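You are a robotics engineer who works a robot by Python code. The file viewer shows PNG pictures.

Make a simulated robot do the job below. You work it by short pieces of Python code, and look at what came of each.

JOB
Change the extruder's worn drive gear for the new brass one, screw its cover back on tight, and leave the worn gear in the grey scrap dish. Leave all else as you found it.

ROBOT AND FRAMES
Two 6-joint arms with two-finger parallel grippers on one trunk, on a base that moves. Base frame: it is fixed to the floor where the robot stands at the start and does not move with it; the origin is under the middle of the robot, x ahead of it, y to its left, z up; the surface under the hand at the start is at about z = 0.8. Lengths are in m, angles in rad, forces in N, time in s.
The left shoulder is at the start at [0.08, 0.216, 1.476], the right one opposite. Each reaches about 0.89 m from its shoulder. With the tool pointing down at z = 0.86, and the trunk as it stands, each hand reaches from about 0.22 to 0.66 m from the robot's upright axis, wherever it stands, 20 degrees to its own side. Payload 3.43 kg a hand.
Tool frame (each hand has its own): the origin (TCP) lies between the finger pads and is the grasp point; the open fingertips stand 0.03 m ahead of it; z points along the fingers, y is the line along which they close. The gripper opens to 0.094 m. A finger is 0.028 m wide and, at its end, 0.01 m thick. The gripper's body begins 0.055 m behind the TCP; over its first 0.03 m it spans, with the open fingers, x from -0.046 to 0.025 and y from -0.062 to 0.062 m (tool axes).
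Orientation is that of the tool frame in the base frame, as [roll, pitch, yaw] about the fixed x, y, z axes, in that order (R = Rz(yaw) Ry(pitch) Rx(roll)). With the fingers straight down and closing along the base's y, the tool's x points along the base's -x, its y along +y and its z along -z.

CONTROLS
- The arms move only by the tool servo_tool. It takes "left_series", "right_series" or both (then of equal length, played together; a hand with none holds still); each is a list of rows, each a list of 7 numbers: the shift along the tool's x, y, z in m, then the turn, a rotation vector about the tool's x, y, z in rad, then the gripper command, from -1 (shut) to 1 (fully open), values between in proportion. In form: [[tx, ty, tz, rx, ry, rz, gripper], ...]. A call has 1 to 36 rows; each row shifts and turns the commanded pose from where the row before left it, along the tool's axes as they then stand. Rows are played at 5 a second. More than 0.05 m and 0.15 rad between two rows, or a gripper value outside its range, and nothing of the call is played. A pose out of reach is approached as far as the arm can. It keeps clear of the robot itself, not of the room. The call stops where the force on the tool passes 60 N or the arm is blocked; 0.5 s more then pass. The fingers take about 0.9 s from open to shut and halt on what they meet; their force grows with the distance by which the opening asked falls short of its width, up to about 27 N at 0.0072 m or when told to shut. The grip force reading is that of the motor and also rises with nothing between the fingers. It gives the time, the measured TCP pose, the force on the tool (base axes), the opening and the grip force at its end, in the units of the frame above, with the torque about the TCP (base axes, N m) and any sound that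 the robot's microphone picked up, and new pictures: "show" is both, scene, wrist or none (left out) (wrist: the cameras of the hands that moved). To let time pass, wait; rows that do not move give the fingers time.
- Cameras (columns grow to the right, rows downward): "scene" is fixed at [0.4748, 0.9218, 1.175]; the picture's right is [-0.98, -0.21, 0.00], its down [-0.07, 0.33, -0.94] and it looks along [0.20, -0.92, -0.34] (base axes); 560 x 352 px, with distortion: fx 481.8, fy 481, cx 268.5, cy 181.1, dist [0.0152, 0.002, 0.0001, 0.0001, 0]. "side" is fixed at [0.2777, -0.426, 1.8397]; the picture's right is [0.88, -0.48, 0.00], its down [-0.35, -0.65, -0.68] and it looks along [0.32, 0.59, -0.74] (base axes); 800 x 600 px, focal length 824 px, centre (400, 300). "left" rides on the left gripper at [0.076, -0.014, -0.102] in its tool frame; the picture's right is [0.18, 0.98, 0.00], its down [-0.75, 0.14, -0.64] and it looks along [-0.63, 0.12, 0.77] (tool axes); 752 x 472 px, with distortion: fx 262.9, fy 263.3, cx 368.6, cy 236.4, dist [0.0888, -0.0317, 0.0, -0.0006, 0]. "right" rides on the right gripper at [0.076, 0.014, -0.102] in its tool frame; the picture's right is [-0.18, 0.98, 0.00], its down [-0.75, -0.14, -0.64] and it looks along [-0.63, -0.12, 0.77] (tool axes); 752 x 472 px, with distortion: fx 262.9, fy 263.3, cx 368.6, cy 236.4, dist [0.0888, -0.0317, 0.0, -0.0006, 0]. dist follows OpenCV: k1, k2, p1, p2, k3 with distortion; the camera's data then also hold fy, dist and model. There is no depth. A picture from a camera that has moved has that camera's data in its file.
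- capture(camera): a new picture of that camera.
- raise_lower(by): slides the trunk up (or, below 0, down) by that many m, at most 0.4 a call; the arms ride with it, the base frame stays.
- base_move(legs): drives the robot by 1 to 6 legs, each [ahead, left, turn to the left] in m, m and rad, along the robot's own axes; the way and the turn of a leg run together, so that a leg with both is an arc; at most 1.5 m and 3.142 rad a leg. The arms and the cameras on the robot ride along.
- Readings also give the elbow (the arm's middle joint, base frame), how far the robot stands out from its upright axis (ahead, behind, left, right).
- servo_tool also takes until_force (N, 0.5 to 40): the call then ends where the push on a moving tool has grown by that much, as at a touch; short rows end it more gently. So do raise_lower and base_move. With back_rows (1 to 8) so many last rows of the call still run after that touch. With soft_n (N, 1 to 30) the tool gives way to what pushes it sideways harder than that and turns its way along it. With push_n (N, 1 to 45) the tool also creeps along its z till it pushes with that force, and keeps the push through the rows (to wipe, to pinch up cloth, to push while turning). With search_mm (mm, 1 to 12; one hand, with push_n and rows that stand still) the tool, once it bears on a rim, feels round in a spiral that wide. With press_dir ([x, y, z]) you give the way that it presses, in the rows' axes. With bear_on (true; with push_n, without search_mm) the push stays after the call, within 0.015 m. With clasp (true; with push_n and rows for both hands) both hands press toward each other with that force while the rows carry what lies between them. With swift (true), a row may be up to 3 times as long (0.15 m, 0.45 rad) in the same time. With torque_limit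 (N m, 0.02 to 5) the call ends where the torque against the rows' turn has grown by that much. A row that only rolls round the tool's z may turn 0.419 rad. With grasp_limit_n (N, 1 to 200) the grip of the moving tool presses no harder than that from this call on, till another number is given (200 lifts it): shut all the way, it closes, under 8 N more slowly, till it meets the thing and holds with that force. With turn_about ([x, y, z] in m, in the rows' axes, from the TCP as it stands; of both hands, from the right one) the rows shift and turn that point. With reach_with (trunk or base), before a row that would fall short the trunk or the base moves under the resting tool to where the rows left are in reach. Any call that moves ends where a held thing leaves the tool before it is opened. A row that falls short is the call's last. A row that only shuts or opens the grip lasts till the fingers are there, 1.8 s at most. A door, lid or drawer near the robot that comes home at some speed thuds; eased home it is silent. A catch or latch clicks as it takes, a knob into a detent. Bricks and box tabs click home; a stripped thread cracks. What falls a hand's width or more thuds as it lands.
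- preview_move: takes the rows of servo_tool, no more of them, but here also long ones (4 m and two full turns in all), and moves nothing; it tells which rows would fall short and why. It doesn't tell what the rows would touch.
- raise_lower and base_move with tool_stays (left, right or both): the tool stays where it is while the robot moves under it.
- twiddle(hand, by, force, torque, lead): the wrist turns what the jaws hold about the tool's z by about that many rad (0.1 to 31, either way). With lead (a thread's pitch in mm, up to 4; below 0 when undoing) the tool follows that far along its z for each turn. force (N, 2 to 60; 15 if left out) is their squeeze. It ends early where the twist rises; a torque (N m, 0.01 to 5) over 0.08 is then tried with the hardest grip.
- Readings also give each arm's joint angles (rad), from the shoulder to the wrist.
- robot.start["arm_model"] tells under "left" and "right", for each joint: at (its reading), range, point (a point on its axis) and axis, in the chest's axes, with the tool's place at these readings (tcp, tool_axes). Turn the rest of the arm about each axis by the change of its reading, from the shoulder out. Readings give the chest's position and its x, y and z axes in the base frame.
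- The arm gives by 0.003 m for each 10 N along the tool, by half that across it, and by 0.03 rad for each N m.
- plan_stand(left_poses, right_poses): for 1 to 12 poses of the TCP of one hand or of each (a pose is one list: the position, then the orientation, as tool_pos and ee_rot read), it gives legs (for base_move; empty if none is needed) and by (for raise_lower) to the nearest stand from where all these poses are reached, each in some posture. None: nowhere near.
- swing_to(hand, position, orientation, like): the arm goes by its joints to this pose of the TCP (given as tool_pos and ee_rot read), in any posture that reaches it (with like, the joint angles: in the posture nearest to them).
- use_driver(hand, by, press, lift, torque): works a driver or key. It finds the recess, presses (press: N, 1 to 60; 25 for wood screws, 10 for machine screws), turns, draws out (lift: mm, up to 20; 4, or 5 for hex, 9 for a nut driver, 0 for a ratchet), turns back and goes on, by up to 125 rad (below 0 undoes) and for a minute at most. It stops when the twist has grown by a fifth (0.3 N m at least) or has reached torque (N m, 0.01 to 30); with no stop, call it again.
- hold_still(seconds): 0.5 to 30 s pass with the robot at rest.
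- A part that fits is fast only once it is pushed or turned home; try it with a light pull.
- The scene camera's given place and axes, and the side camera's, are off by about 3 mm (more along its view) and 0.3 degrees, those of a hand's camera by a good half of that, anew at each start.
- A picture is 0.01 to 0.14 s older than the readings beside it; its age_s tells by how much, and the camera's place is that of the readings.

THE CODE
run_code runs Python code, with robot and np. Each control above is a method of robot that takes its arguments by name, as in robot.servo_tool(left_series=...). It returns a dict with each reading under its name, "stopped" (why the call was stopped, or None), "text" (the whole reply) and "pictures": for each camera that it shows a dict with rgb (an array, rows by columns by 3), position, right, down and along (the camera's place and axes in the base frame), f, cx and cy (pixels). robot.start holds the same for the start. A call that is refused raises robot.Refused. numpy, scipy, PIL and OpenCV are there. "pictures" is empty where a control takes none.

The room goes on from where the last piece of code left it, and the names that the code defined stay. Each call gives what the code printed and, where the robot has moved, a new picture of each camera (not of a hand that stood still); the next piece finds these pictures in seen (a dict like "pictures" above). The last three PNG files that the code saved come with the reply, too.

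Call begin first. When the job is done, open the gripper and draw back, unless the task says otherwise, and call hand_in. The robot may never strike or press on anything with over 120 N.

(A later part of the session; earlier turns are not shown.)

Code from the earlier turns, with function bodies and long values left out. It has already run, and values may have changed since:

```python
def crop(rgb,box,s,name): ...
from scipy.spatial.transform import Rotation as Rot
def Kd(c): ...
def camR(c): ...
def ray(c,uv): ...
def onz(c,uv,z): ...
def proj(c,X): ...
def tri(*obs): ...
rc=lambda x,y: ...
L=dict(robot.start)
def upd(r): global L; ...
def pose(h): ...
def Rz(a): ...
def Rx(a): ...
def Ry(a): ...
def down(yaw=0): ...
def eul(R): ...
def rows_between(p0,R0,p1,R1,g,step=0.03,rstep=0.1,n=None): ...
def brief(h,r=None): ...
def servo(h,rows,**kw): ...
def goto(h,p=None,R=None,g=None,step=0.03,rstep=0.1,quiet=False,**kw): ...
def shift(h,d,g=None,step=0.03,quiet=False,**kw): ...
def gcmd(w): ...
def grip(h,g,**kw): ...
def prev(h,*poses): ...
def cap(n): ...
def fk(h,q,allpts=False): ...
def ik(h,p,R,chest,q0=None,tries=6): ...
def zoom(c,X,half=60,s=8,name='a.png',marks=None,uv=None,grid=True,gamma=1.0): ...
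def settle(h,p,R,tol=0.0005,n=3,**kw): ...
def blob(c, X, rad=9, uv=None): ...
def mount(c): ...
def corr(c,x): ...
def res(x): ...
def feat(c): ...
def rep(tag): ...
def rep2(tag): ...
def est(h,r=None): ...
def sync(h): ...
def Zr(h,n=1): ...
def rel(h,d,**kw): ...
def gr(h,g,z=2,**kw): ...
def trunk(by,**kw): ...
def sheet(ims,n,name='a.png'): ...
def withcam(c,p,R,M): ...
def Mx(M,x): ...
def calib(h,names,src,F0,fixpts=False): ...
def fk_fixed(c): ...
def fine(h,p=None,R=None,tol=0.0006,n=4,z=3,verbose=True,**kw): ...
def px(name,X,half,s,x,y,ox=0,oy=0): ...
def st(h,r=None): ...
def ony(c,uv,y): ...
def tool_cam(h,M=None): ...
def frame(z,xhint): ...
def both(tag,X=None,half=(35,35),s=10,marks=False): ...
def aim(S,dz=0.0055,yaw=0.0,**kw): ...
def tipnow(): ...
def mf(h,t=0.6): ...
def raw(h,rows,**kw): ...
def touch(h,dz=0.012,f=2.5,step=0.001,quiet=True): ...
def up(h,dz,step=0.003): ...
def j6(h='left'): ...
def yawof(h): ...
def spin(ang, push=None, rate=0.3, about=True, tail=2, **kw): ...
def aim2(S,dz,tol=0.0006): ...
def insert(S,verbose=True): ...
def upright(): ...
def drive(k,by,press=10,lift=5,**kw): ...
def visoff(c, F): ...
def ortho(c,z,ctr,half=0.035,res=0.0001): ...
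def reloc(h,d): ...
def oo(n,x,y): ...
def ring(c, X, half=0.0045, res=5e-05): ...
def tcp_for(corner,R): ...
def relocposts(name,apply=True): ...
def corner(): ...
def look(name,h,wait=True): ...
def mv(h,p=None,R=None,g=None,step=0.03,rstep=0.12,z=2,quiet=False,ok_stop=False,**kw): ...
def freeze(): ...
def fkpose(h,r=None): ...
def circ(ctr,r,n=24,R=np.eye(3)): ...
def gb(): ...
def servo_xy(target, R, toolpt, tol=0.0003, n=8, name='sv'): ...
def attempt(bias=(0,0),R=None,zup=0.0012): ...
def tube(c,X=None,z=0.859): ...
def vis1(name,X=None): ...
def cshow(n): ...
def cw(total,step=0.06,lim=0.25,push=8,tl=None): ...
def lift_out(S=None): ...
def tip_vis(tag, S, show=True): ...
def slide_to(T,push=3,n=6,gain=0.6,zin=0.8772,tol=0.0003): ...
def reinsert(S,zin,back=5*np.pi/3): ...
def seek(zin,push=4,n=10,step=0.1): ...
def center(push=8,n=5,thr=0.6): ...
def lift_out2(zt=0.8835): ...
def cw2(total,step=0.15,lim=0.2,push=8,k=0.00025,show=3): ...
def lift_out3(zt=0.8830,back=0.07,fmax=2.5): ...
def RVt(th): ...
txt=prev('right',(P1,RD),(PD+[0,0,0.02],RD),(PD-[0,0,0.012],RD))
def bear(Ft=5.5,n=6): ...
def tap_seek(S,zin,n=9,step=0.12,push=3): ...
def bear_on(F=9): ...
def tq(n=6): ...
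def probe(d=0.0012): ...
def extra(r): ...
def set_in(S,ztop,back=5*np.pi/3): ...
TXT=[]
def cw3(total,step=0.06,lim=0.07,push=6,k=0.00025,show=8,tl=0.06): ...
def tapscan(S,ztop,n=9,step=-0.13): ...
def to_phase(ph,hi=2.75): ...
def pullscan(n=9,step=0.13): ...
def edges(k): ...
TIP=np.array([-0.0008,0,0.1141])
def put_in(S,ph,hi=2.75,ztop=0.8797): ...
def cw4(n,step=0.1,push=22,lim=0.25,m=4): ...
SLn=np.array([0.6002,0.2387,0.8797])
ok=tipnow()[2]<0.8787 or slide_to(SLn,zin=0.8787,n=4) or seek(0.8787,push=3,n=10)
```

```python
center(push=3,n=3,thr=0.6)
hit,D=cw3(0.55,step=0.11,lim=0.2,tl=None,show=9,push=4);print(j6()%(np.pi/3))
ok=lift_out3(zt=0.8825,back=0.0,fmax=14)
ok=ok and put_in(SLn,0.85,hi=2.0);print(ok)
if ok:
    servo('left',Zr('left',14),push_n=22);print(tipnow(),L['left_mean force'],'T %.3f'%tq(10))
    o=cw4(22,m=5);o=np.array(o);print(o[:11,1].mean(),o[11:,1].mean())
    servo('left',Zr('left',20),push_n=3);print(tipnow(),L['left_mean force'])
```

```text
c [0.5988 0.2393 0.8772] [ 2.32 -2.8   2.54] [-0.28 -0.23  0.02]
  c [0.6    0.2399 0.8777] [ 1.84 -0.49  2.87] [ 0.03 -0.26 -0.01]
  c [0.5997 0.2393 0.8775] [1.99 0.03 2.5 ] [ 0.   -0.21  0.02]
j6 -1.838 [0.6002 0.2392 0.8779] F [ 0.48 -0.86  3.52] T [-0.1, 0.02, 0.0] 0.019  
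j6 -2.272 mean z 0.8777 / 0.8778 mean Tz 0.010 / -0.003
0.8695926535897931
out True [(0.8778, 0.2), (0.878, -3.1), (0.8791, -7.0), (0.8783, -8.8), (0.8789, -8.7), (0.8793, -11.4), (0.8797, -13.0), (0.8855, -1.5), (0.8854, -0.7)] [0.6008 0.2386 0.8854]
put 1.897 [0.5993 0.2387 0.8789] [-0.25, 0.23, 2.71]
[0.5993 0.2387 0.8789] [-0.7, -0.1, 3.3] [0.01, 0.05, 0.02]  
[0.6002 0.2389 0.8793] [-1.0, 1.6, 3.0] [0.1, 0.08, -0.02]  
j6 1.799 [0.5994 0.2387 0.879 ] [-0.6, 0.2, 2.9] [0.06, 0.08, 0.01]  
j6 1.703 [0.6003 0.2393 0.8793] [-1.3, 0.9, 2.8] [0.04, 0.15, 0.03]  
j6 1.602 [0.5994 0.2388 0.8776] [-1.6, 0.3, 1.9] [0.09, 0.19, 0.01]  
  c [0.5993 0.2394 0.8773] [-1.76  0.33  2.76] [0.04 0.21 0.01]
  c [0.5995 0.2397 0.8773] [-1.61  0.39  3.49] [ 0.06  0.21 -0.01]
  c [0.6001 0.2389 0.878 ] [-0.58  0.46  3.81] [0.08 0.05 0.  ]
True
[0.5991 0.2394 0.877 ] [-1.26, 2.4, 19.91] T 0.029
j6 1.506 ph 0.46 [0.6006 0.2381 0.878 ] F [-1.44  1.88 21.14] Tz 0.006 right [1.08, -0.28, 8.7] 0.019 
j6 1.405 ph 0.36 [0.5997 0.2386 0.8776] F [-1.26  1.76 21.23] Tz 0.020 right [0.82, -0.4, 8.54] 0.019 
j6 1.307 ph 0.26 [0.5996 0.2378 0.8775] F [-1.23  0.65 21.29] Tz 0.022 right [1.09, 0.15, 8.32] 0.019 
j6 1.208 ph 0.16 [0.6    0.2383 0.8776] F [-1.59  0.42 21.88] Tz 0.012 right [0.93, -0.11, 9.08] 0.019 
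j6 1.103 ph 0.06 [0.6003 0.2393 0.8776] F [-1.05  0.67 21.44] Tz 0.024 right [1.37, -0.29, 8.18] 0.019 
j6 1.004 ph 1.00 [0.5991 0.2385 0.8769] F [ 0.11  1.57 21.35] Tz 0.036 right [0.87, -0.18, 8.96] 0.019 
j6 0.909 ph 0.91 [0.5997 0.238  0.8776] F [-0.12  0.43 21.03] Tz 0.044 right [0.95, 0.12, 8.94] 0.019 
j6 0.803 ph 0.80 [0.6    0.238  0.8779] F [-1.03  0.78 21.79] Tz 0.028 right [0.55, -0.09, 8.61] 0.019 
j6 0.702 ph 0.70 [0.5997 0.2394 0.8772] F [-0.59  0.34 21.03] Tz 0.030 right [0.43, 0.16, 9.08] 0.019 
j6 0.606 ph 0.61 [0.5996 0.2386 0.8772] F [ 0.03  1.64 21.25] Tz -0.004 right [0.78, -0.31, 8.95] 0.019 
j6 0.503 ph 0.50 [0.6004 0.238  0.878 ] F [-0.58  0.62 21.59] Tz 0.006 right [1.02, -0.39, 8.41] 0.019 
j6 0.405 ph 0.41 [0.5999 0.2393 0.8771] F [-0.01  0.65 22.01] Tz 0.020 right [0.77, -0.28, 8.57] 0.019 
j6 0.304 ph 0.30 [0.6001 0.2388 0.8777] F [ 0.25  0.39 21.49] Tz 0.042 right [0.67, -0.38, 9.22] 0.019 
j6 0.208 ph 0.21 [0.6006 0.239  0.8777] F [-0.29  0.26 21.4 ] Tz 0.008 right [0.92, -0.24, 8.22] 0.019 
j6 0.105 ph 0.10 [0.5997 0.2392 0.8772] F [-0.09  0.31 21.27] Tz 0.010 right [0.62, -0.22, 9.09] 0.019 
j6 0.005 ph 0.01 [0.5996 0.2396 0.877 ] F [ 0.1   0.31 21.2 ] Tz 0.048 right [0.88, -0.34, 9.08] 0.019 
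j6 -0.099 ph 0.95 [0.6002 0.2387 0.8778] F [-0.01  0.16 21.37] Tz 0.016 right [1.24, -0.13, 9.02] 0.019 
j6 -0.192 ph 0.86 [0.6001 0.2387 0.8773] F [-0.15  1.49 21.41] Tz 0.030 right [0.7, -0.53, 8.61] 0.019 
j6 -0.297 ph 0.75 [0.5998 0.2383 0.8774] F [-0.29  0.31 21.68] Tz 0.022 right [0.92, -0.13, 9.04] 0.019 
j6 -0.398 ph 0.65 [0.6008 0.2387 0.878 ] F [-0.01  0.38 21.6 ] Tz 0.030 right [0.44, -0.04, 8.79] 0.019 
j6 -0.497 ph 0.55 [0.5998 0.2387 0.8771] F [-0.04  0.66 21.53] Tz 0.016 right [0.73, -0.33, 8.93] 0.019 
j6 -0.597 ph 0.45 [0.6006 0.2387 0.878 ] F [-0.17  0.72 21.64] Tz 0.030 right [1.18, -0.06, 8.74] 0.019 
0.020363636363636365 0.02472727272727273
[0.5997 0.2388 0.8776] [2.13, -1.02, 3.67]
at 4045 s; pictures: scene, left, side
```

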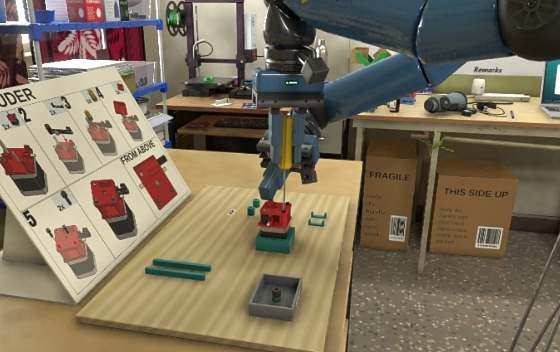

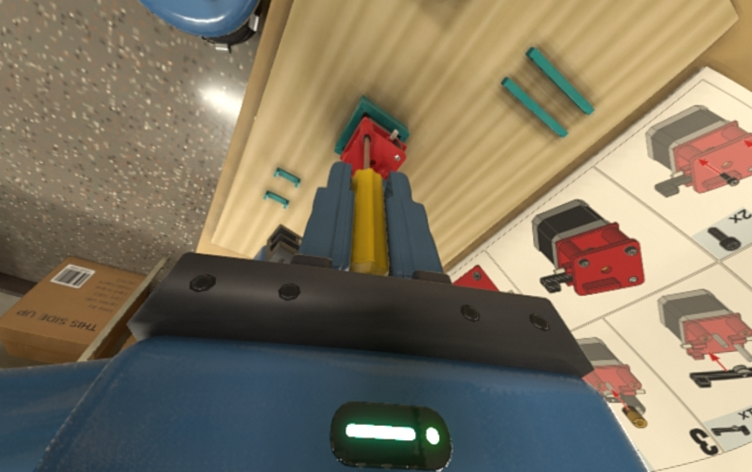

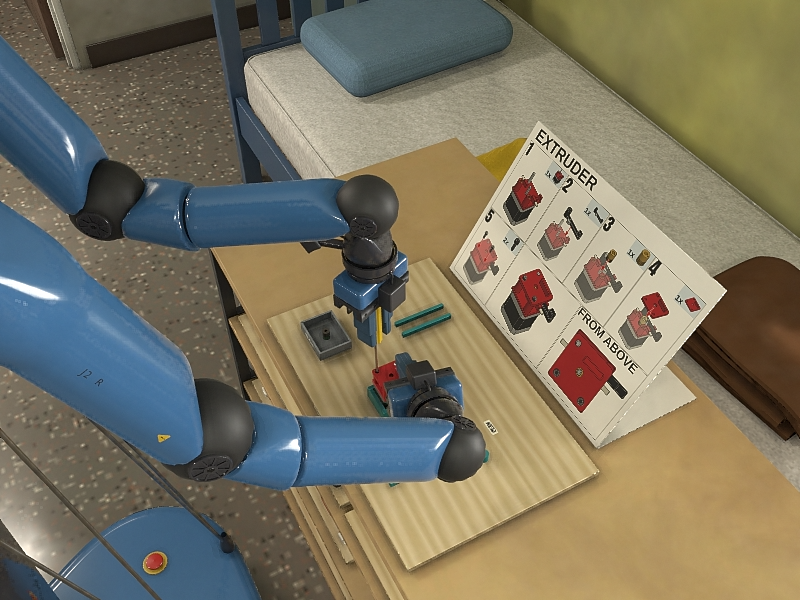

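```python
def lean_by(rv,push=3,n=4):
    # turn the tool about the driver's tip by the base-frame rotation vector rv
    for i in range(n):
        R=est('left')[1];w=R.T@np.array(rv)/n;d=TIP-Rot.from_rotvec(w).apply(TIP)
        r=servo('left',[[*map(float,d/2),*map(float,w/2),-1.]]*2+Zr('left',4),push_n=push);F=np.array(L['left_mean force'])
        if np.hypot(*F[:2])>1.0: servo('left',[[*map(float,est('left')[1].T@np.array([F[0],F[1],0])*0.0003),0,0,0,-1.]]+Zr('left',2),push_n=push)
    print('lean %.3f'%np.arccos(-est('left')[1][2,2]),est('left')[1][:,2],tipnow(),F,L['left_torque'])
center(push=4,n=3,thr=0.8)
lean_by([-0.07,0,0],push=5)
center(push=5,n=3,thr=0.8)
if tipnow()[2]<0.8787:
    servo('left',Zr('left',14),push_n=24);print(tipnow(),L['left_mean force'],'T %.3f'%tq(5))
    o=cw4(21,m=5,push=24,lim=0.2);o=np.array(o);print(o[:,1].mean())
    servo('left',Zr('left',20),push_n=3);print(tipnow(),L['left_mean force'])
```

```text
c [0.6004 0.2386 0.8779] [ 2.73 -1.07  3.15] [-0.22 -0.31  0.03]
  c [0.6002 0.2389 0.8779] [ 1.11 -1.19  3.68] [-0.17 -0.15  0.05]
  c [0.5995 0.2392 0.8773] [ 0.88 -0.48  3.61] [-0.01 -0.1   0.  ]
lean 0.069 [ 0.0019 -0.069  -0.9976] [0.6003 0.2389 0.8779] [ 0.19 -0.4   4.28] [0.01, 0.03, -0.02]
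  c [0.6003 0.2389 0.8779] [ 0.02 -0.35  4.17] [ 0.    0.   -0.02]
[0.6006 0.2387 0.8776] [-1.73, 2.49, 22.27] T 0.002
j6 -0.728 ph 0.32 [0.5998 0.2387 0.8773] F [-1.8   2.92 23.34] Tz -0.016 right [1.43, -0.31, 7.99] 0.019 
j6 -0.824 ph 0.22 [0.6004 0.2378 0.8779] F [-1.64  2.36 23.87] Tz -0.010 right [1.73, -0.69, 8.81] 0.019 
j6 -0.929 ph 0.12 [0.6003 0.2385 0.8772] F [-1.55  1.2  23.32] Tz 0.002 right [1.42, -0.02, 8.74] 0.019 
j6 -1.030 ph 0.02 [0.5993 0.2379 0.8772] F [-1.09  1.72 23.66] Tz 0.028 right [1.33, -0.19, 8.74] 0.019 
j6 -1.133 ph 0.96 [0.5995 0.2384 0.8773] F [-0.75  0.62 23.7 ] Tz 0.002 right [1.25, 0.3, 8.37] 0.019 
j6 -1.229 ph 0.87 [0.5998 0.2381 0.8771] F [ 0.03  0.69 23.02] Tz 0.016 right [0.67, 0.0, 9.17] 0.019 
j6 -1.325 ph 0.77 [0.6003 0.2385 0.8778] F [-0.36  0.4  22.89] Tz 0.024 right [1.05, 0.0, 8.32] 0.019 
j6 -1.429 ph 0.67 [0.5996 0.2386 0.8772] F [-0.3   0.2  23.31] Tz 0.010 right [0.96, -0.02, 8.65] 0.019 
j6 -1.527 ph 0.57 [0.5996 0.2387 0.8769] F [-0.55  0.45 23.27] Tz -0.008 right [0.9, -0.36, 8.6] 0.019 
j6 -1.630 ph 0.46 [0.5995 0.2387 0.8772] F [-0.43  0.28 23.49] Tz 0.012 right [0.81, -0.11, 8.88] 0.019 
j6 -1.730 ph 0.36 [0.6007 0.238  0.8779] F [-0.33  0.35 23.78] Tz 0.030 right [0.54, 0.22, 8.9] 0.019 
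j6 -1.824 ph 0.27 [0.5999 0.2385 0.8775] F [-0.45  0.55 23.62] Tz 0.020 right [0.64, -0.23, 8.68] 0.019 
j6 -1.927 ph 0.17 [0.6004 0.2377 0.8781] F [ 0.09  0.72 23.3 ] Tz -0.014 right [0.82, 0.05, 8.86] 0.019 
j6 -2.025 ph 0.07 [0.5996 0.2384 0.877 ] F [-0.04  0.62 23.61] Tz 0.002 right [1.13, -0.41, 8.6] 0.019 
j6 -2.124 ph 1.02 [0.6004 0.238  0.878 ] F [-0.07  0.87 23.66] Tz 0.040 right [0.7, -0.45, 8.56] 0.019 
j6 -2.227 ph 0.91 [0.5998 0.2382 0.8777] F [ 0.39  0.49 23.54] Tz 0.052 right [0.24, -0.38, 8.52] 0.019 
j6 -2.327 ph 0.81 [0.6001 0.2386 0.8774] F [ 0.29  0.24 24.05] Tz 0.048 right [0.54, -0.05, 9.05] 0.019 
j6 -2.424 ph 0.72 [0.5995 0.2386 0.8771] F [-0.02  0.04 23.79] Tz 0.020 right [0.88, 0.18, 8.63] 0.019 
j6 -2.529 ph 0.61 [0.5999 0.2383 0.8775] F [-0.2   0.67 23.82] Tz 0.024 right [0.41, -0.11, 8.69] 0.019 
j6 -2.625 ph 0.52 [0.5999 0.2377 0.8778] F [ 0.51  0.28 23.35] Tz 0.020 right [0.68, -0.28, 8.68] 0.019 
j6 -2.724 ph 0.42 [0.5997 0.2392 0.8767] F [-0.15  0.3  24.  ] Tz 0.018 right [0.72, -0.13, 8.36] 0.019 
0.015238095238095243
[0.5994 0.2387 0.8772] [2.25, -3.32, 3.76]
at 4142 s; pictures: scene, left, side
```

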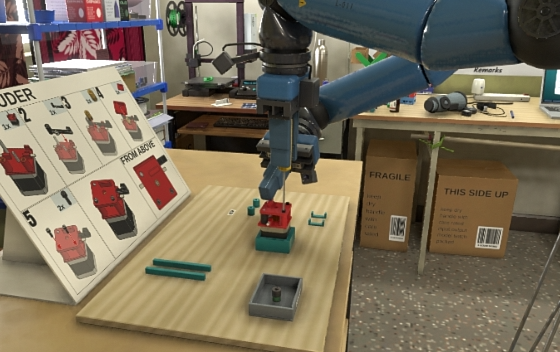

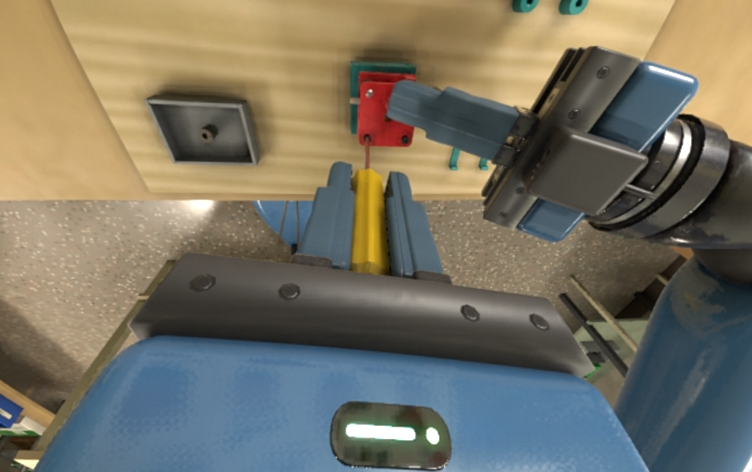

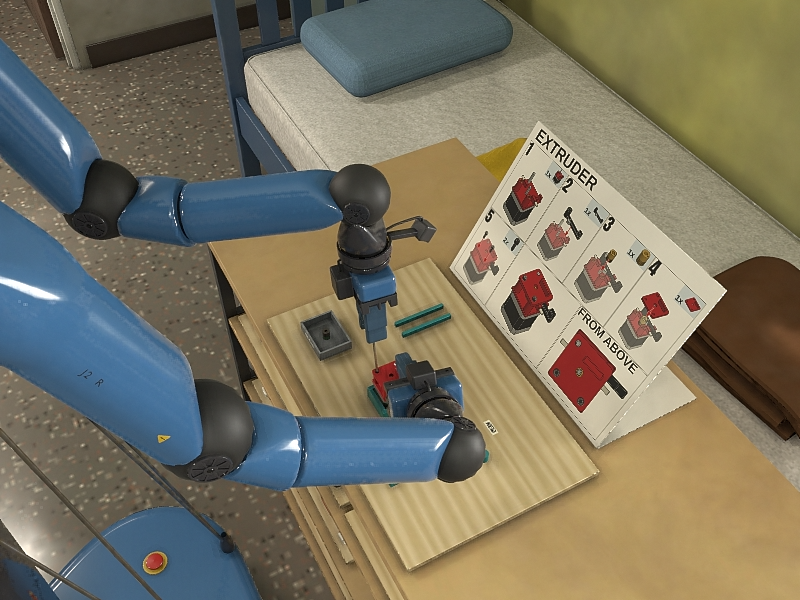

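```python
center(push=3,n=3,thr=0.8)
z=est('left')[1][:,2];rv=np.cross(z,[0,0,-1.]);lean_by(rv,push=4)
ok=lift_out3(zt=0.8825,back=0.0,fmax=14)
upright()
SLn=np.array([0.5999,0.2387,0.8797])
ok=ok and put_in(SLn,0.35,hi=2.75);print(ok,j6())
if ok:
    hit,D=cw3(j6()-(0.92+np.pi/3),step=0.1,lim=0.2,tl=None,show=9,push=4);print(j6()%(np.pi/3))
    center(push=2,n=3,thr=0.6)
    a,b=both('l2',X=SLn,half=(35,45),s=7)
```

```text
c [0.5994 0.2387 0.8772] [ 2.22 -3.02  2.56] [-0.33 -0.27  0.03]
  c [0.5998 0.2386 0.8779] [ 1.12 -1.72  2.76] [-0.19 -0.14  0.03]
  c [0.6001 0.2391 0.8779] [ 1.61 -1.43  2.44] [-0.19 -0.2   0.  ]
lean 0.006 [-0.0043 -0.0045 -1.    ] [0.5993 0.2398 0.877 ] [ 0.4  -1.14  4.01] [-0.11, -0.02, -0.01]
out True [(0.8772, -0.0), (0.8771, -2.9), (0.8781, -4.2), (0.8783, -4.2), (0.882, -0.7), (0.8828, -0.4)] [0.5997 0.239  0.8828]
put 2.447 [0.6011 0.2384 0.8778] [0.61, 0.0, 2.25]
  c [0.6007 0.2386 0.8776] [0.03 0.29 3.82] [ 0.02  0.02 -0.01]
True 2.443
j6 2.347 [0.6    0.2388 0.8769] F [ 0.42 -0.17  2.58] T [0.08, 0.11, -0.02] 0.019  
j6 1.946 mean z 0.8768 / 0.8758 mean Tz -0.025 / -0.010
0.8988024488034023
  c [0.6006 0.2381 0.876 ] [-0.91 -0.65  1.95] [-0.09  0.07  0.04]
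  c [0.6009 0.2387 0.876 ] [-0.81 -0.53  1.81] [-0.05  0.06 -0.01]
  c [0.6004 0.2391 0.8755] [-0.14  1.02  1.79] [ 0.08 -0.06  0.02]
tip [0.5999 0.2387 0.8753]
at 4199 s; pictures: scene, left, side, a.png
```

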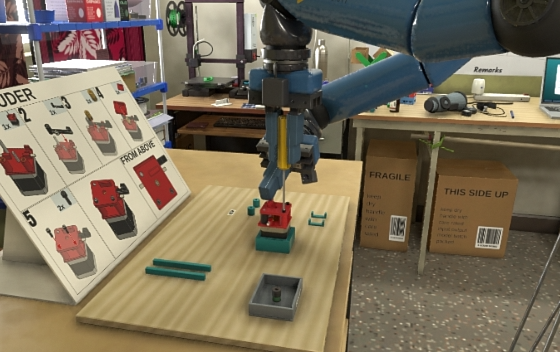

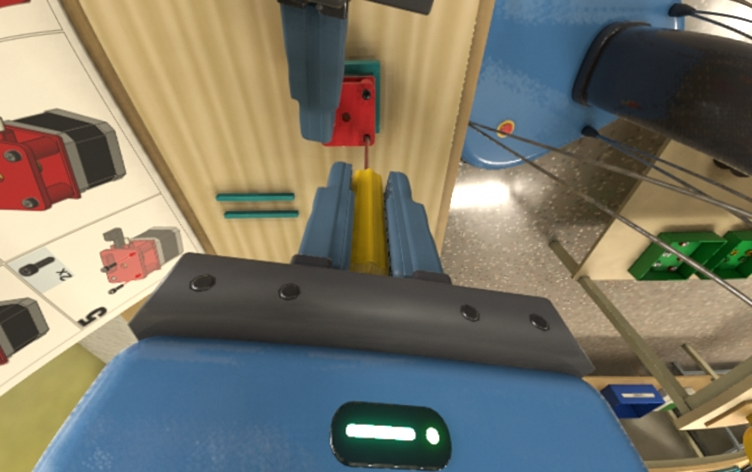

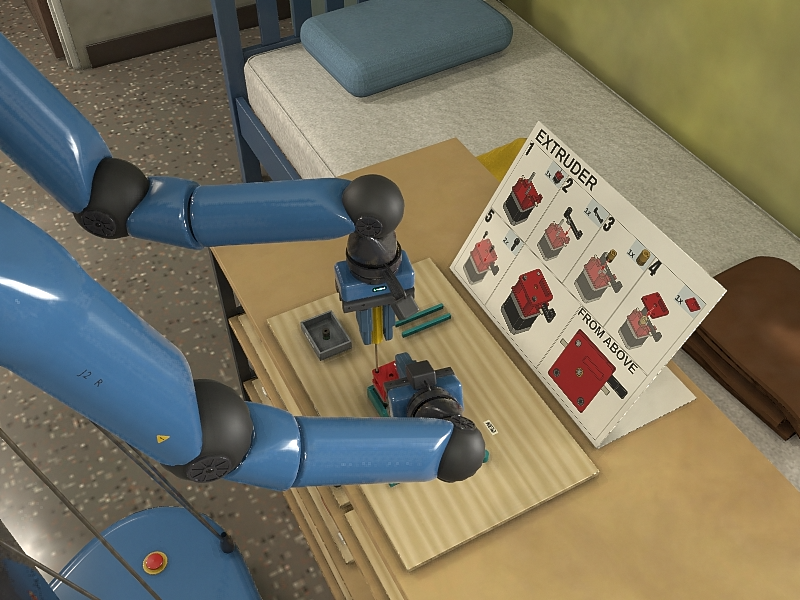

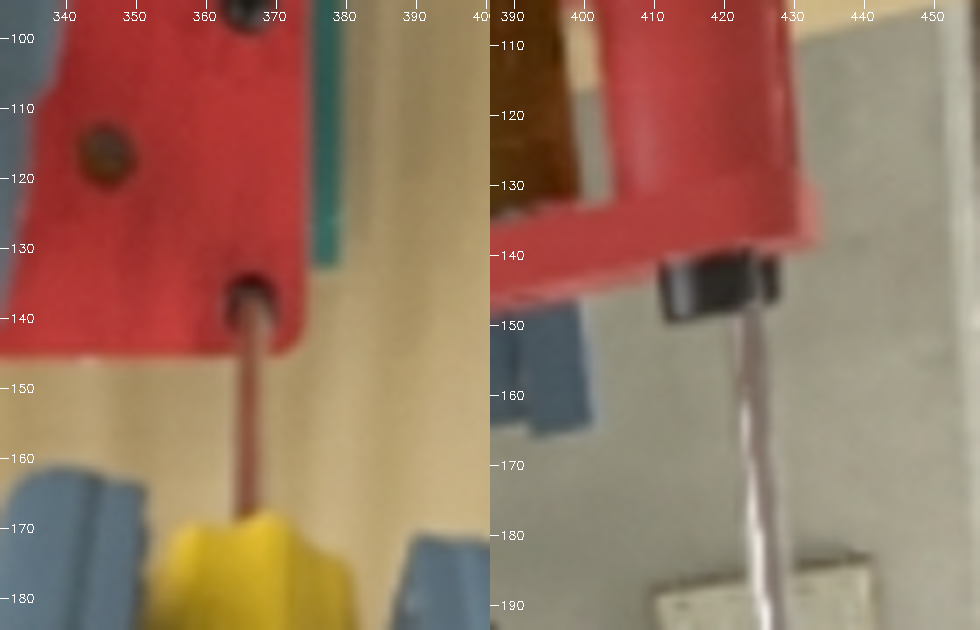

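```python
r=servo('left',Zr('left',8),grasp_limit_n=4);print(L['left_opening'],L['left_gripper_force'],tipnow(),L['left_wrist_force'],r['stopped'],extra(r))
z0=est('left')[0][2]
def hedge(c):
    im=c['rgb'].astype(float);y=(im[150:185,367:370,0]-im[150:185,367:370,2]).mean(1)
    b=im[150:185,367:370,2].mean(1);i=np.argmax(b<0.55*b[:6].mean());return 150+i
for i in range(14):
    r=servo('left',[[0,0,-0.001,0,0,0,-1.]]+Zr('left',2));F=mf('left',0.5);dz=est('left')[0][2]-z0
    e=hedge(look('tmp','left'))
    print('dz %.4f'%dz,F,L['left_opening'],L['left_gripper_force'],'edge',e,r['stopped'] or '')
    if F[2]<-7 or dz>0.0115 or r['stopped'] or (dz>0.005 and e>=168): break
a,b=both('l3',X=SLn,half=(35,45),s=7)
```

```text
0.0197 3.7 [0.5997 0.2394 0.8749] [0.9, -0.1, 2.4] None []
dz 0.0023 [-0.57 -0.32 -0.19] 0.0197 4.1 edge 170 
dz 0.0023 [-0.17  0.03 -0.07] 0.0197 4.1 edge 171 
dz 0.0036 [ 0.29 -0.01 -0.54] 0.0197 3.9 edge 171 
dz 0.0055 [ 0.03  0.23 -0.58] 0.0197 3.9 edge 171 
tip [0.5993 0.2391 0.8804]
at 4208 s; pictures: scene, left, side, a.png
```

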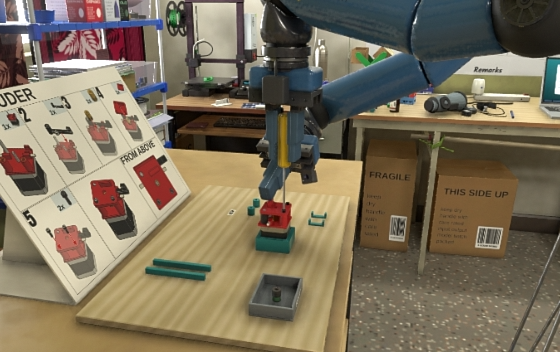

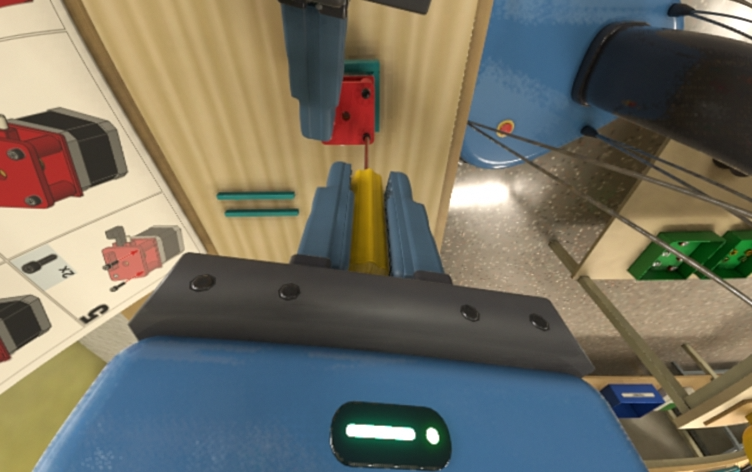

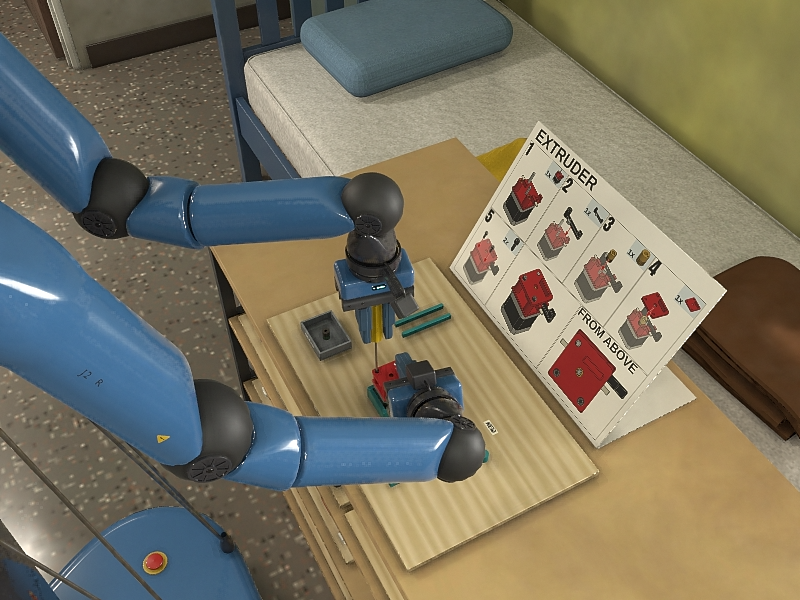

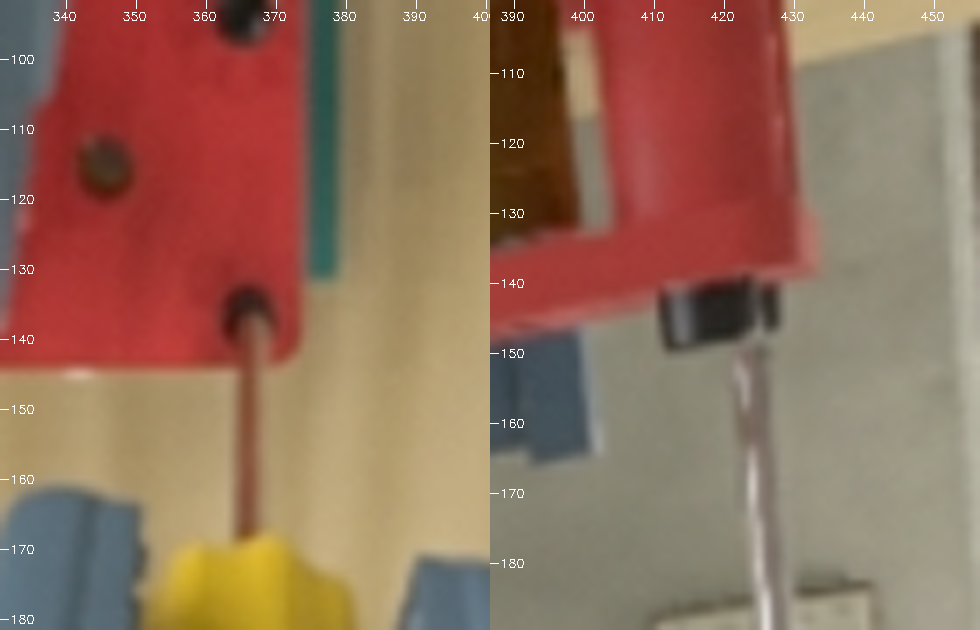

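```python
r=servo('left',Zr('left',6),grasp_limit_n=200);print(L['left_opening'],L['left_gripper_force'],tipnow());sync('left')
r=touch('left',0.008,f=2.0);servo('left',Zr('left',12),push_n=3);print('put',j6(),tipnow(),L['left_mean force'])
ok=tipnow()[2]<0.8787 or slide_to(SLn,zin=0.8787,n=4) or seek(0.8787,push=3,n=10);print(ok)
if ok: ps=pullscan(n=9,step=0.12)
```

```text
0.0191 27.4 [0.5986 0.2396 0.8797]
put 1.951 [0.6004 0.2387 0.8776] [0.93, 0.19, 2.4]
True
j6 1.831 ph 0.78 z 0.8772 -> 0.8777 [-0.7, -0.3, -0.2, 0.0]
j6 1.712 ph 0.66 z 0.8753 -> 0.8773 [-0.4]
j6 1.583 ph 0.54 z 0.8777 -> 0.8772 [-0.6, -3.1]
j6 1.470 ph 0.42 z 0.8771 -> 0.8759 [-0.1, -3.3]
j6 1.347 ph 0.30 z 0.8752 -> 0.8775 [2.6, -0.2, -1.1, -0.5]
j6 1.229 ph 0.18 z 0.8751 -> 0.8772 [-0.1]
j6 1.108 ph 0.06 z 0.8770 -> 0.8791 [0.0, -0.8, 0.2]
j6 0.990 ph 0.99 z 0.8779 -> 0.8772 [-0.2, -2.2, -1.5, -0.6]
j6 0.866 ph 0.87 z 0.8750 -> 0.8770 [-0.3]
at 4293 s; pictures: scene, left, side
```

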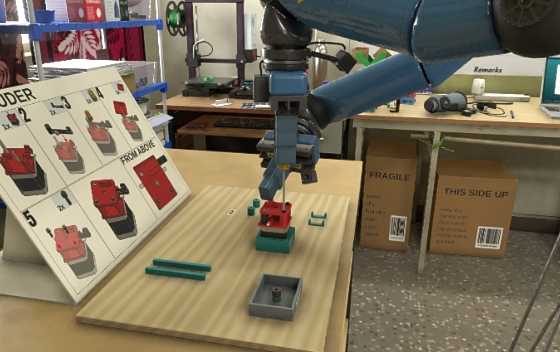

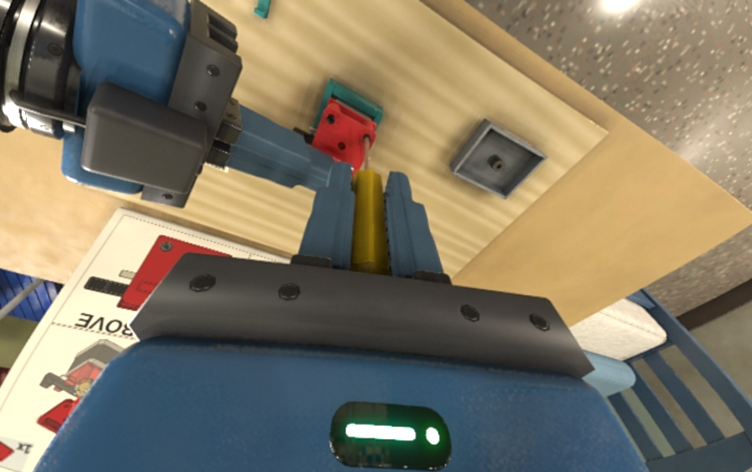

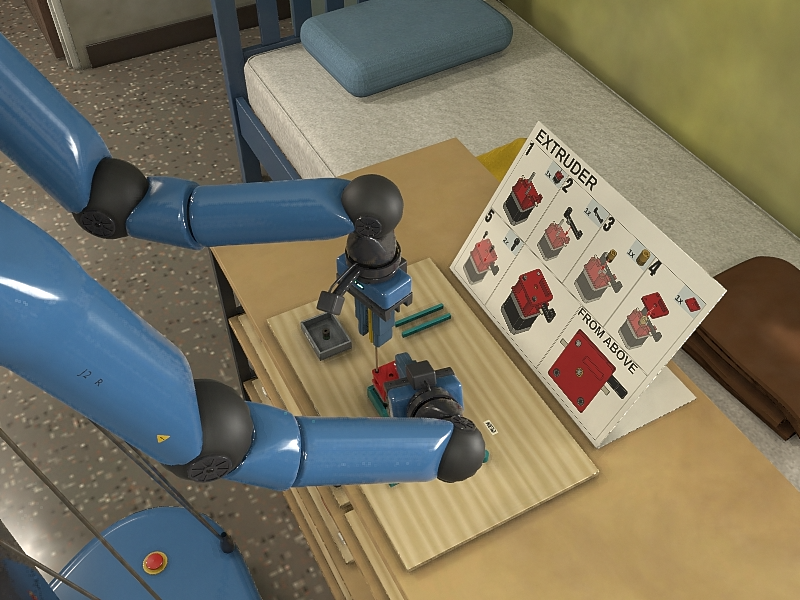

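```python
servo('left',Zr('left',8),push_n=5)
hit,D=cw3(j6()-0.47,step=0.1,lim=0.2,tl=None,show=9,push=5);print(j6()%(np.pi/3),tipnow())
center(push=2,n=2,thr=0.7)
r=servo('left',Zr('left',8),grasp_limit_n=2.5);print(L['left_opening'],L['left_gripper_force'],tipnow(),L['left_wrist_force'],r['stopped'],extra(r))
z0=est('left')[0][2];e0=hedge(look('tmp','left'));print(e0)
for i in range(15):
    r=servo('left',[[0,0,-0.001,0,0,0,-1.]]+Zr('left',2));F=mf('left',0.5);dz=est('left')[0][2]-z0
    e=hedge(look('tmp','left'))
    print('dz %.4f'%dz,F,L['left_opening'],L['left_gripper_force'],'edge',e,r['stopped'] or '')
    if F[2]<-7 or dz>0.012 or r['stopped'] or (dz>0.003 and F[2]>-0.9): break
r=servo('left',Zr('left',6),grasp_limit_n=200);print(L['left_opening'],L['left_gripper_force'],tipnow(),L['left_wrist_force']);sync('left')
a,b=both('l4',X=SLn,half=(35,45),s=7)
```

```text
j6 0.771 [0.6003 0.2392 0.8771] F [-0.74 -0.58  5.07] T [-0.07, 0.07, -0.02] 0.0191  
j6 0.468 mean z 0.8772 / 0.8773 mean Tz -0.005 / 0.000
0.468 [0.6004 0.2395 0.8771]
  c [0.5996 0.2392 0.8767] [ 0.4  -0.69  1.82] [-0.05 -0.09 -0.04]
  c [0.5997 0.2389 0.8773] [ 0.16 -0.1   1.73] [-0.03  0.07  0.  ]
0.0197 4.1 [0.5996 0.2393 0.8767] [0.6, 0.3, 3.0] None []
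170
dz 0.0009 [-0.72 -0.73  0.14] 0.0197 3.8 edge 170 
dz 0.0007 [-1.23 -0.92 -3.03] 0.0196 4.1 edge 170 
dz 0.0013 [-0.23 -0.44 -2.28] 0.0193 4.9 edge 170 
dz 0.0043 [ 0.07  0.36 -0.34] 0.0193 4.4 edge 170 
0.0191 26.6 [0.6005 0.2391 0.8814] [-0.2, 0.5, 0.0]
tip [0.6008 0.2391 0.8812]
at 4315 s; pictures: scene, left, side, a.png
```

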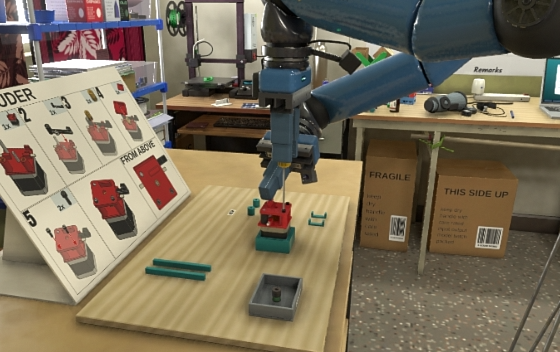

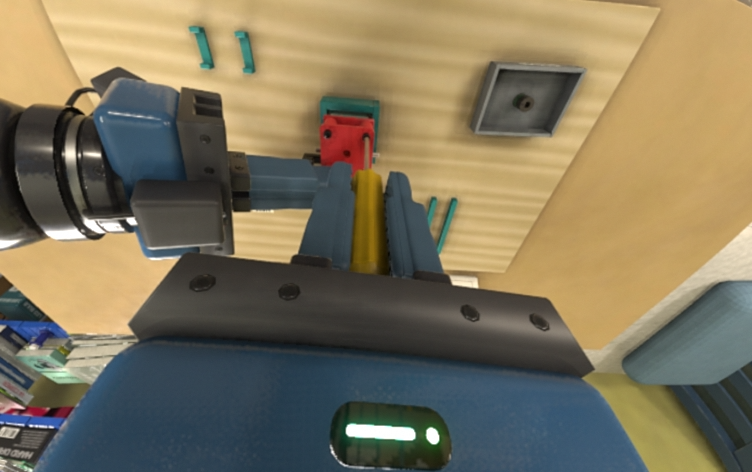

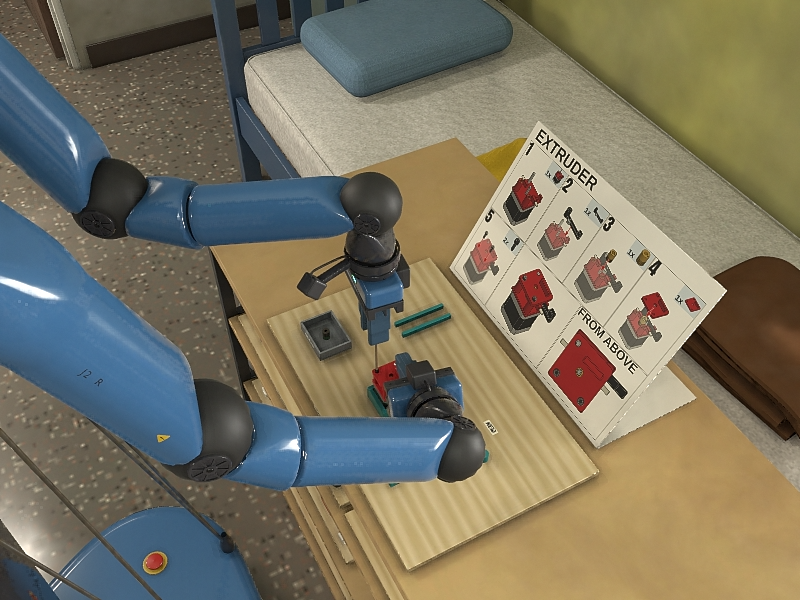

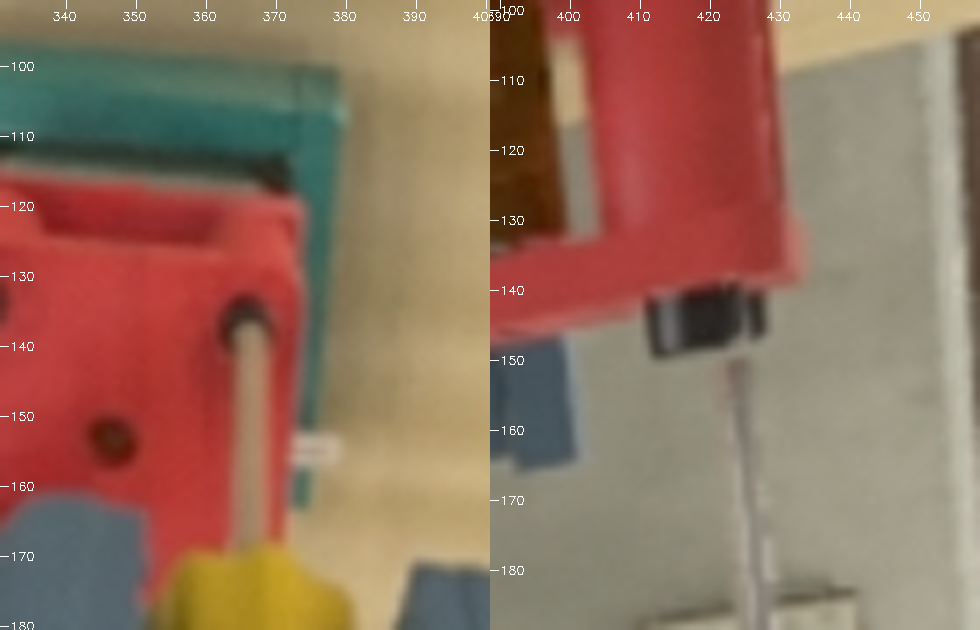

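```python
up('left',0.02,step=0.005)
pl,Rl=est('left');print(pl,yawof('left'),j6())
sync('right');pr,Rr=est('right')
mv('right',pr+[0,0,0.02],Rr,step=0.004)
PARK=np.array([0.54,0.46,1.08]);RP=down(np.pi)
print(prev('left',(pl+[0,0,0.04],Rl),(PARK,Rl)))
mv('left',pl+[0,0,0.04],Rl,step=0.015);mv('left',PARK,Rl,step=0.025)
txt=prev('right',((0.60,0.20,0.98),down(np.pi/2)),((0.60,0.21,0.98),down(np.pi)),((0.60,0.24,0.905),down(np.pi)),((0.60,0.208,0.905),down(np.pi)));print(txt)
print(L['right_joint angles'])
```

```text
[0.5996 0.2387 1.0146] -0.12550000545071752 0.468
right t 4319.2 p [0.6285 0.1974 0.9255] cmd-p [-1.  -0.6  5.8] rot [-3.14   1.152 -1.778] F [0.3, 0.4, -0.1] T [0.0, 0.01, 0.0] open 0.0001 gf 20.1 stop None
   > right_mean force: [-0.31, 0.08, 0.02]
left hand would fall short: row 2 (row 2: joint 5 at its end (1 is at the shoulder); short by 0.161 m and 0.0 rad; no clear posture reaches the last pose from here; it does with the base -0.141 m ahead and 0.141 to the left; it does with the tool turned by [0.157, -0.209, 0.0] rad about the base axes; with reach_with the robot looks for a place from which the rows are in reach)
left t 4321.0 p [0.6018 0.2383 1.0511] cmd-p [-2.2  0.5  3.6] rot [ 3.141 -0.002  3.015] F [0.2, 0.1, -0.7] T [0.03, 0.02, 0.0] open 0.0191 gf 26.7 stop None
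   > left_mean force: [-0.17, 0.19, -0.51]
left t 4323.3 p [0.5812 0.3161 1.0596] cmd-p [-41.2 143.9  20.4] rot [-3.138  0.003  3.017] F [0.2, 0.7, -0.6] T [0.0, 0.0, 0.0] open 0.0191 gf 27.6 stop None
   > left hand out of reach, approached as far as the arm can: row 4 (row 4: joint 5 at its end (1 is at the shoulder); short by 0.012 m and 0.0 rad)
Traceback (most recent call last):
  File "code167", line 8, in <module>
    mv('left',pl+[0,0,0.04],Rl,step=0.015);mv('left',PARK,Rl,step=0.025)
                                           ~~^^^^^^^^^^^^^^^^^^^^^^^^^^^
  File "code75", line 18, in mv
    if not r['stopped'] and not kw and np.linalg.norm(est(h)[0]-p)>0.006: raise RuntimeError('fell short')
                                                                          ^^^^^^^^^^^^^^^^^^^^^^^^^^^^^^^^
RuntimeError: fell short
at 4323 s; pictures: scene, right, left, side
```

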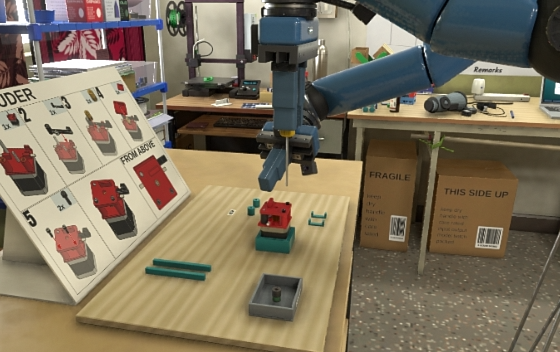

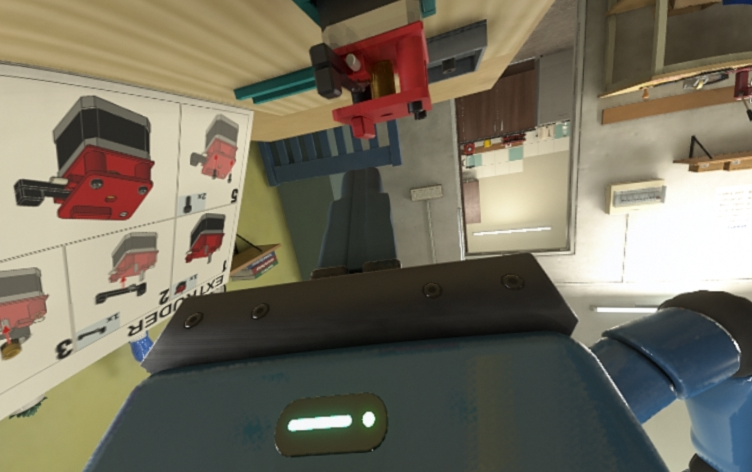

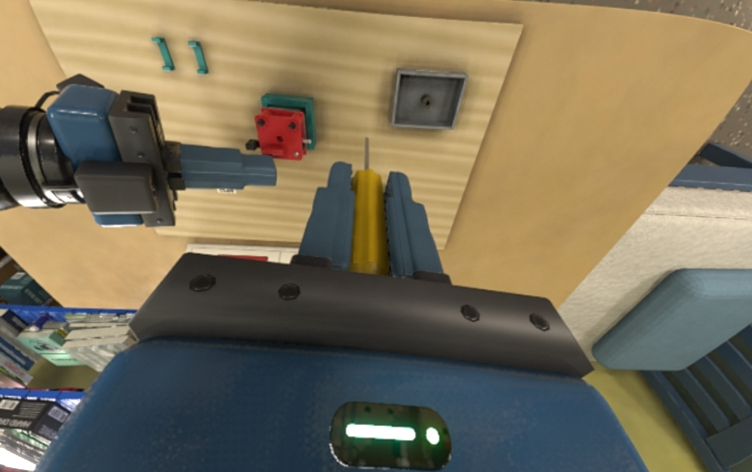

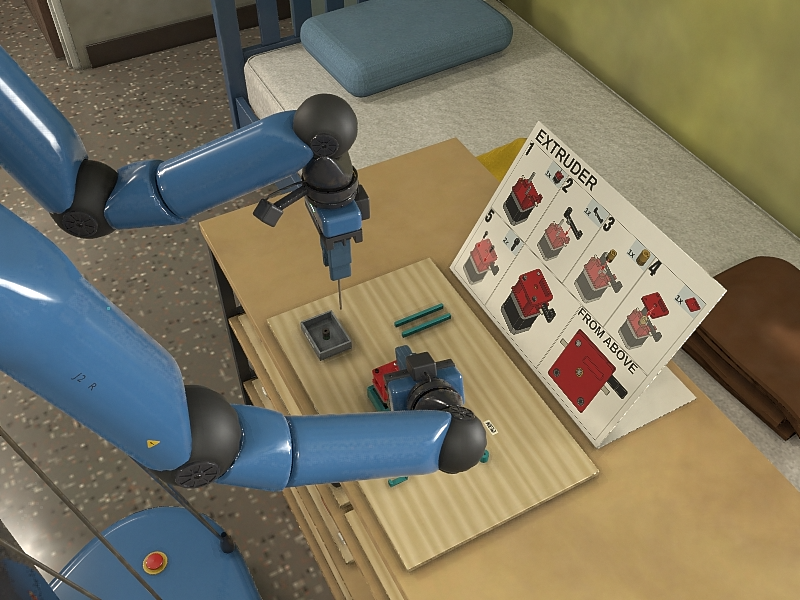

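```python
sync('left');pl,Rl=est('left')
PARK=np.array([0.60,0.52,1.03])
txt=prev('left',(PARK,Rl));print(txt)
if 'fall short' not in txt:
    mv('left',PARK,Rl,step=0.025)
    sync('right');pr,Rr=est('right')
    path=[(pr+[0,-0.02,0.04],Rr),((0.60,0.20,0.985),down(np.pi/2)),((0.60,0.21,0.985),down(np.pi))]
    txt=prev('right',*path,((0.60,0.24,0.905),down(np.pi)),((0.60,0.208,0.905),down(np.pi)));print(txt)
    print(L['right_joint angles'],Rr.round(2),down(np.pi/2).round(2))
```

```text
every row is in reach
left t 4326.4 p [0.5994 0.52   1.0316] cmd-p [ 0.6  0.  -1.6] rot [-3.137  0.003  3.016] F [-0.8, 0.5, -0.4] T [0.03, 0.01, -0.03] open 0.0191 gf 27.3 stop None
   > left_mean force: [0.07, 0.36, -0.69]
every row is in reach
[0.171, 0.234, 0.0, 0.974, 1.187, -1.395, -1.89] [[-0.09 -0.98  0.19]
 [-0.4   0.21  0.89]
 [-0.91  0.   -0.41]] [[-0. -1.  0.]
 [-1.  0.  0.]
 [ 0.  0. -1.]]
at 4326 s; pictures: scene, left, side
```

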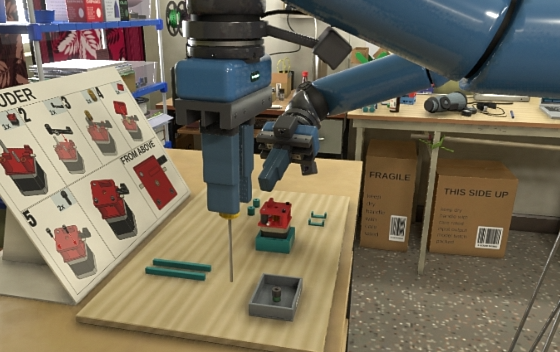

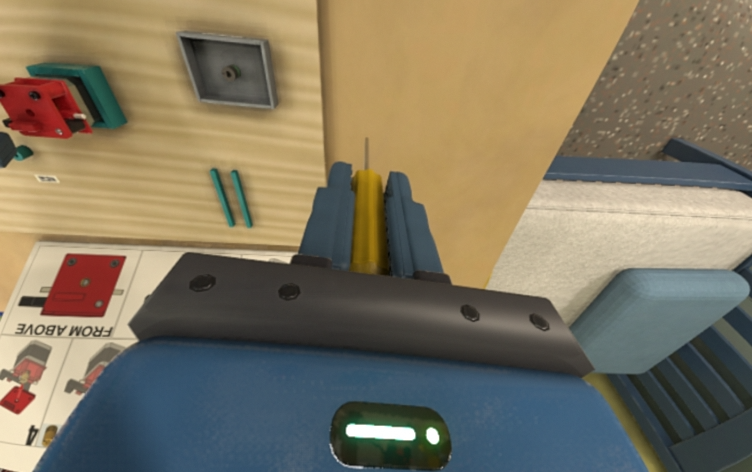

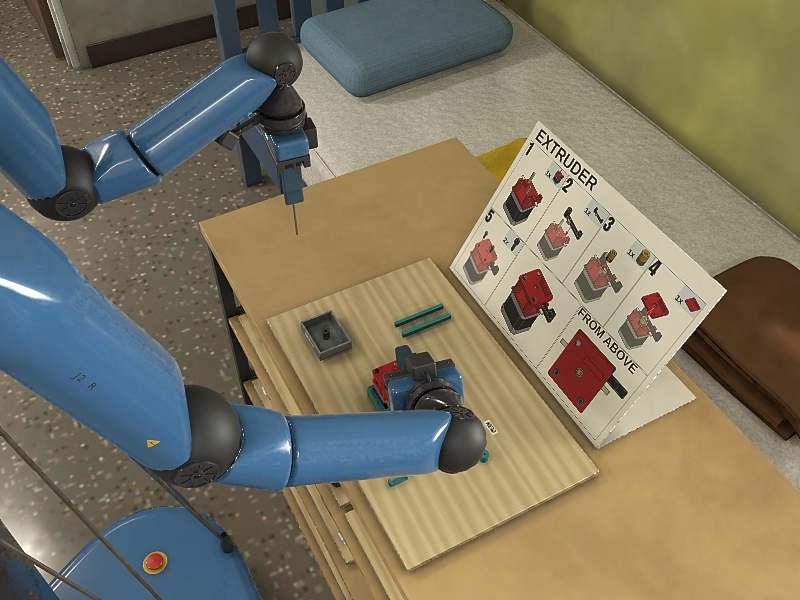

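```python
sync('right');pr,Rr=est('right')
RT=down(0.35)
path=[(pr+[0,-0.02,0.04],Rr),((0.60,0.20,0.98),down(np.pi/2)),((0.60,0.2075,0.97),RT)]
txt=prev('right',*path,((0.60,0.208,0.905),RT),((0.60,0.208,0.905),down(-0.8)),((0.60,0.24,0.905),down(-0.8)));print(txt)
if 'fall short' not in txt:
    for p,R in path: mv('right',p,R,step=0.02,rstep=0.1,quiet=True)
    gr('right',gcmd(0.013),z=4)
    fine('right',(0.600,0.2075,0.925),RT)
    c=look('f0','right');p,R=est('right')
    zoom(c,np.array([0.6,0.215,0.879]),(70,60),8,'a.png',marks=[p+R@[0,0,0.03],np.array([p[0],p[1],0.8795])],gamma=0.8)
```

```text
every row is in reach
right t 4336.9 p [0.5993 0.2085 0.9696] cmd-p [ 0.7 -1.   0.4] rot [ 3.139 -0.002 -2.793] F [0.0, 0.3, 0.2] T [-0.03, -0.03, 0.02] open 0.0131 gf 0.0 stop None
   > right_mean force: [0.13, 0.15, -0.32]
right t 4339.5 p [0.5999 0.2074 0.9252] cmd-p [ 0.1  0.1 -0.2] rot [ 3.139 -0.001 -2.791] F [0.1, -0.1, 0.1] T [0.02, 0.03, 0.01] open 0.0131 gf 0.1 stop None
a.png origin 307 120 scale 8
at 4340 s; pictures: scene, right, side, a.png
```

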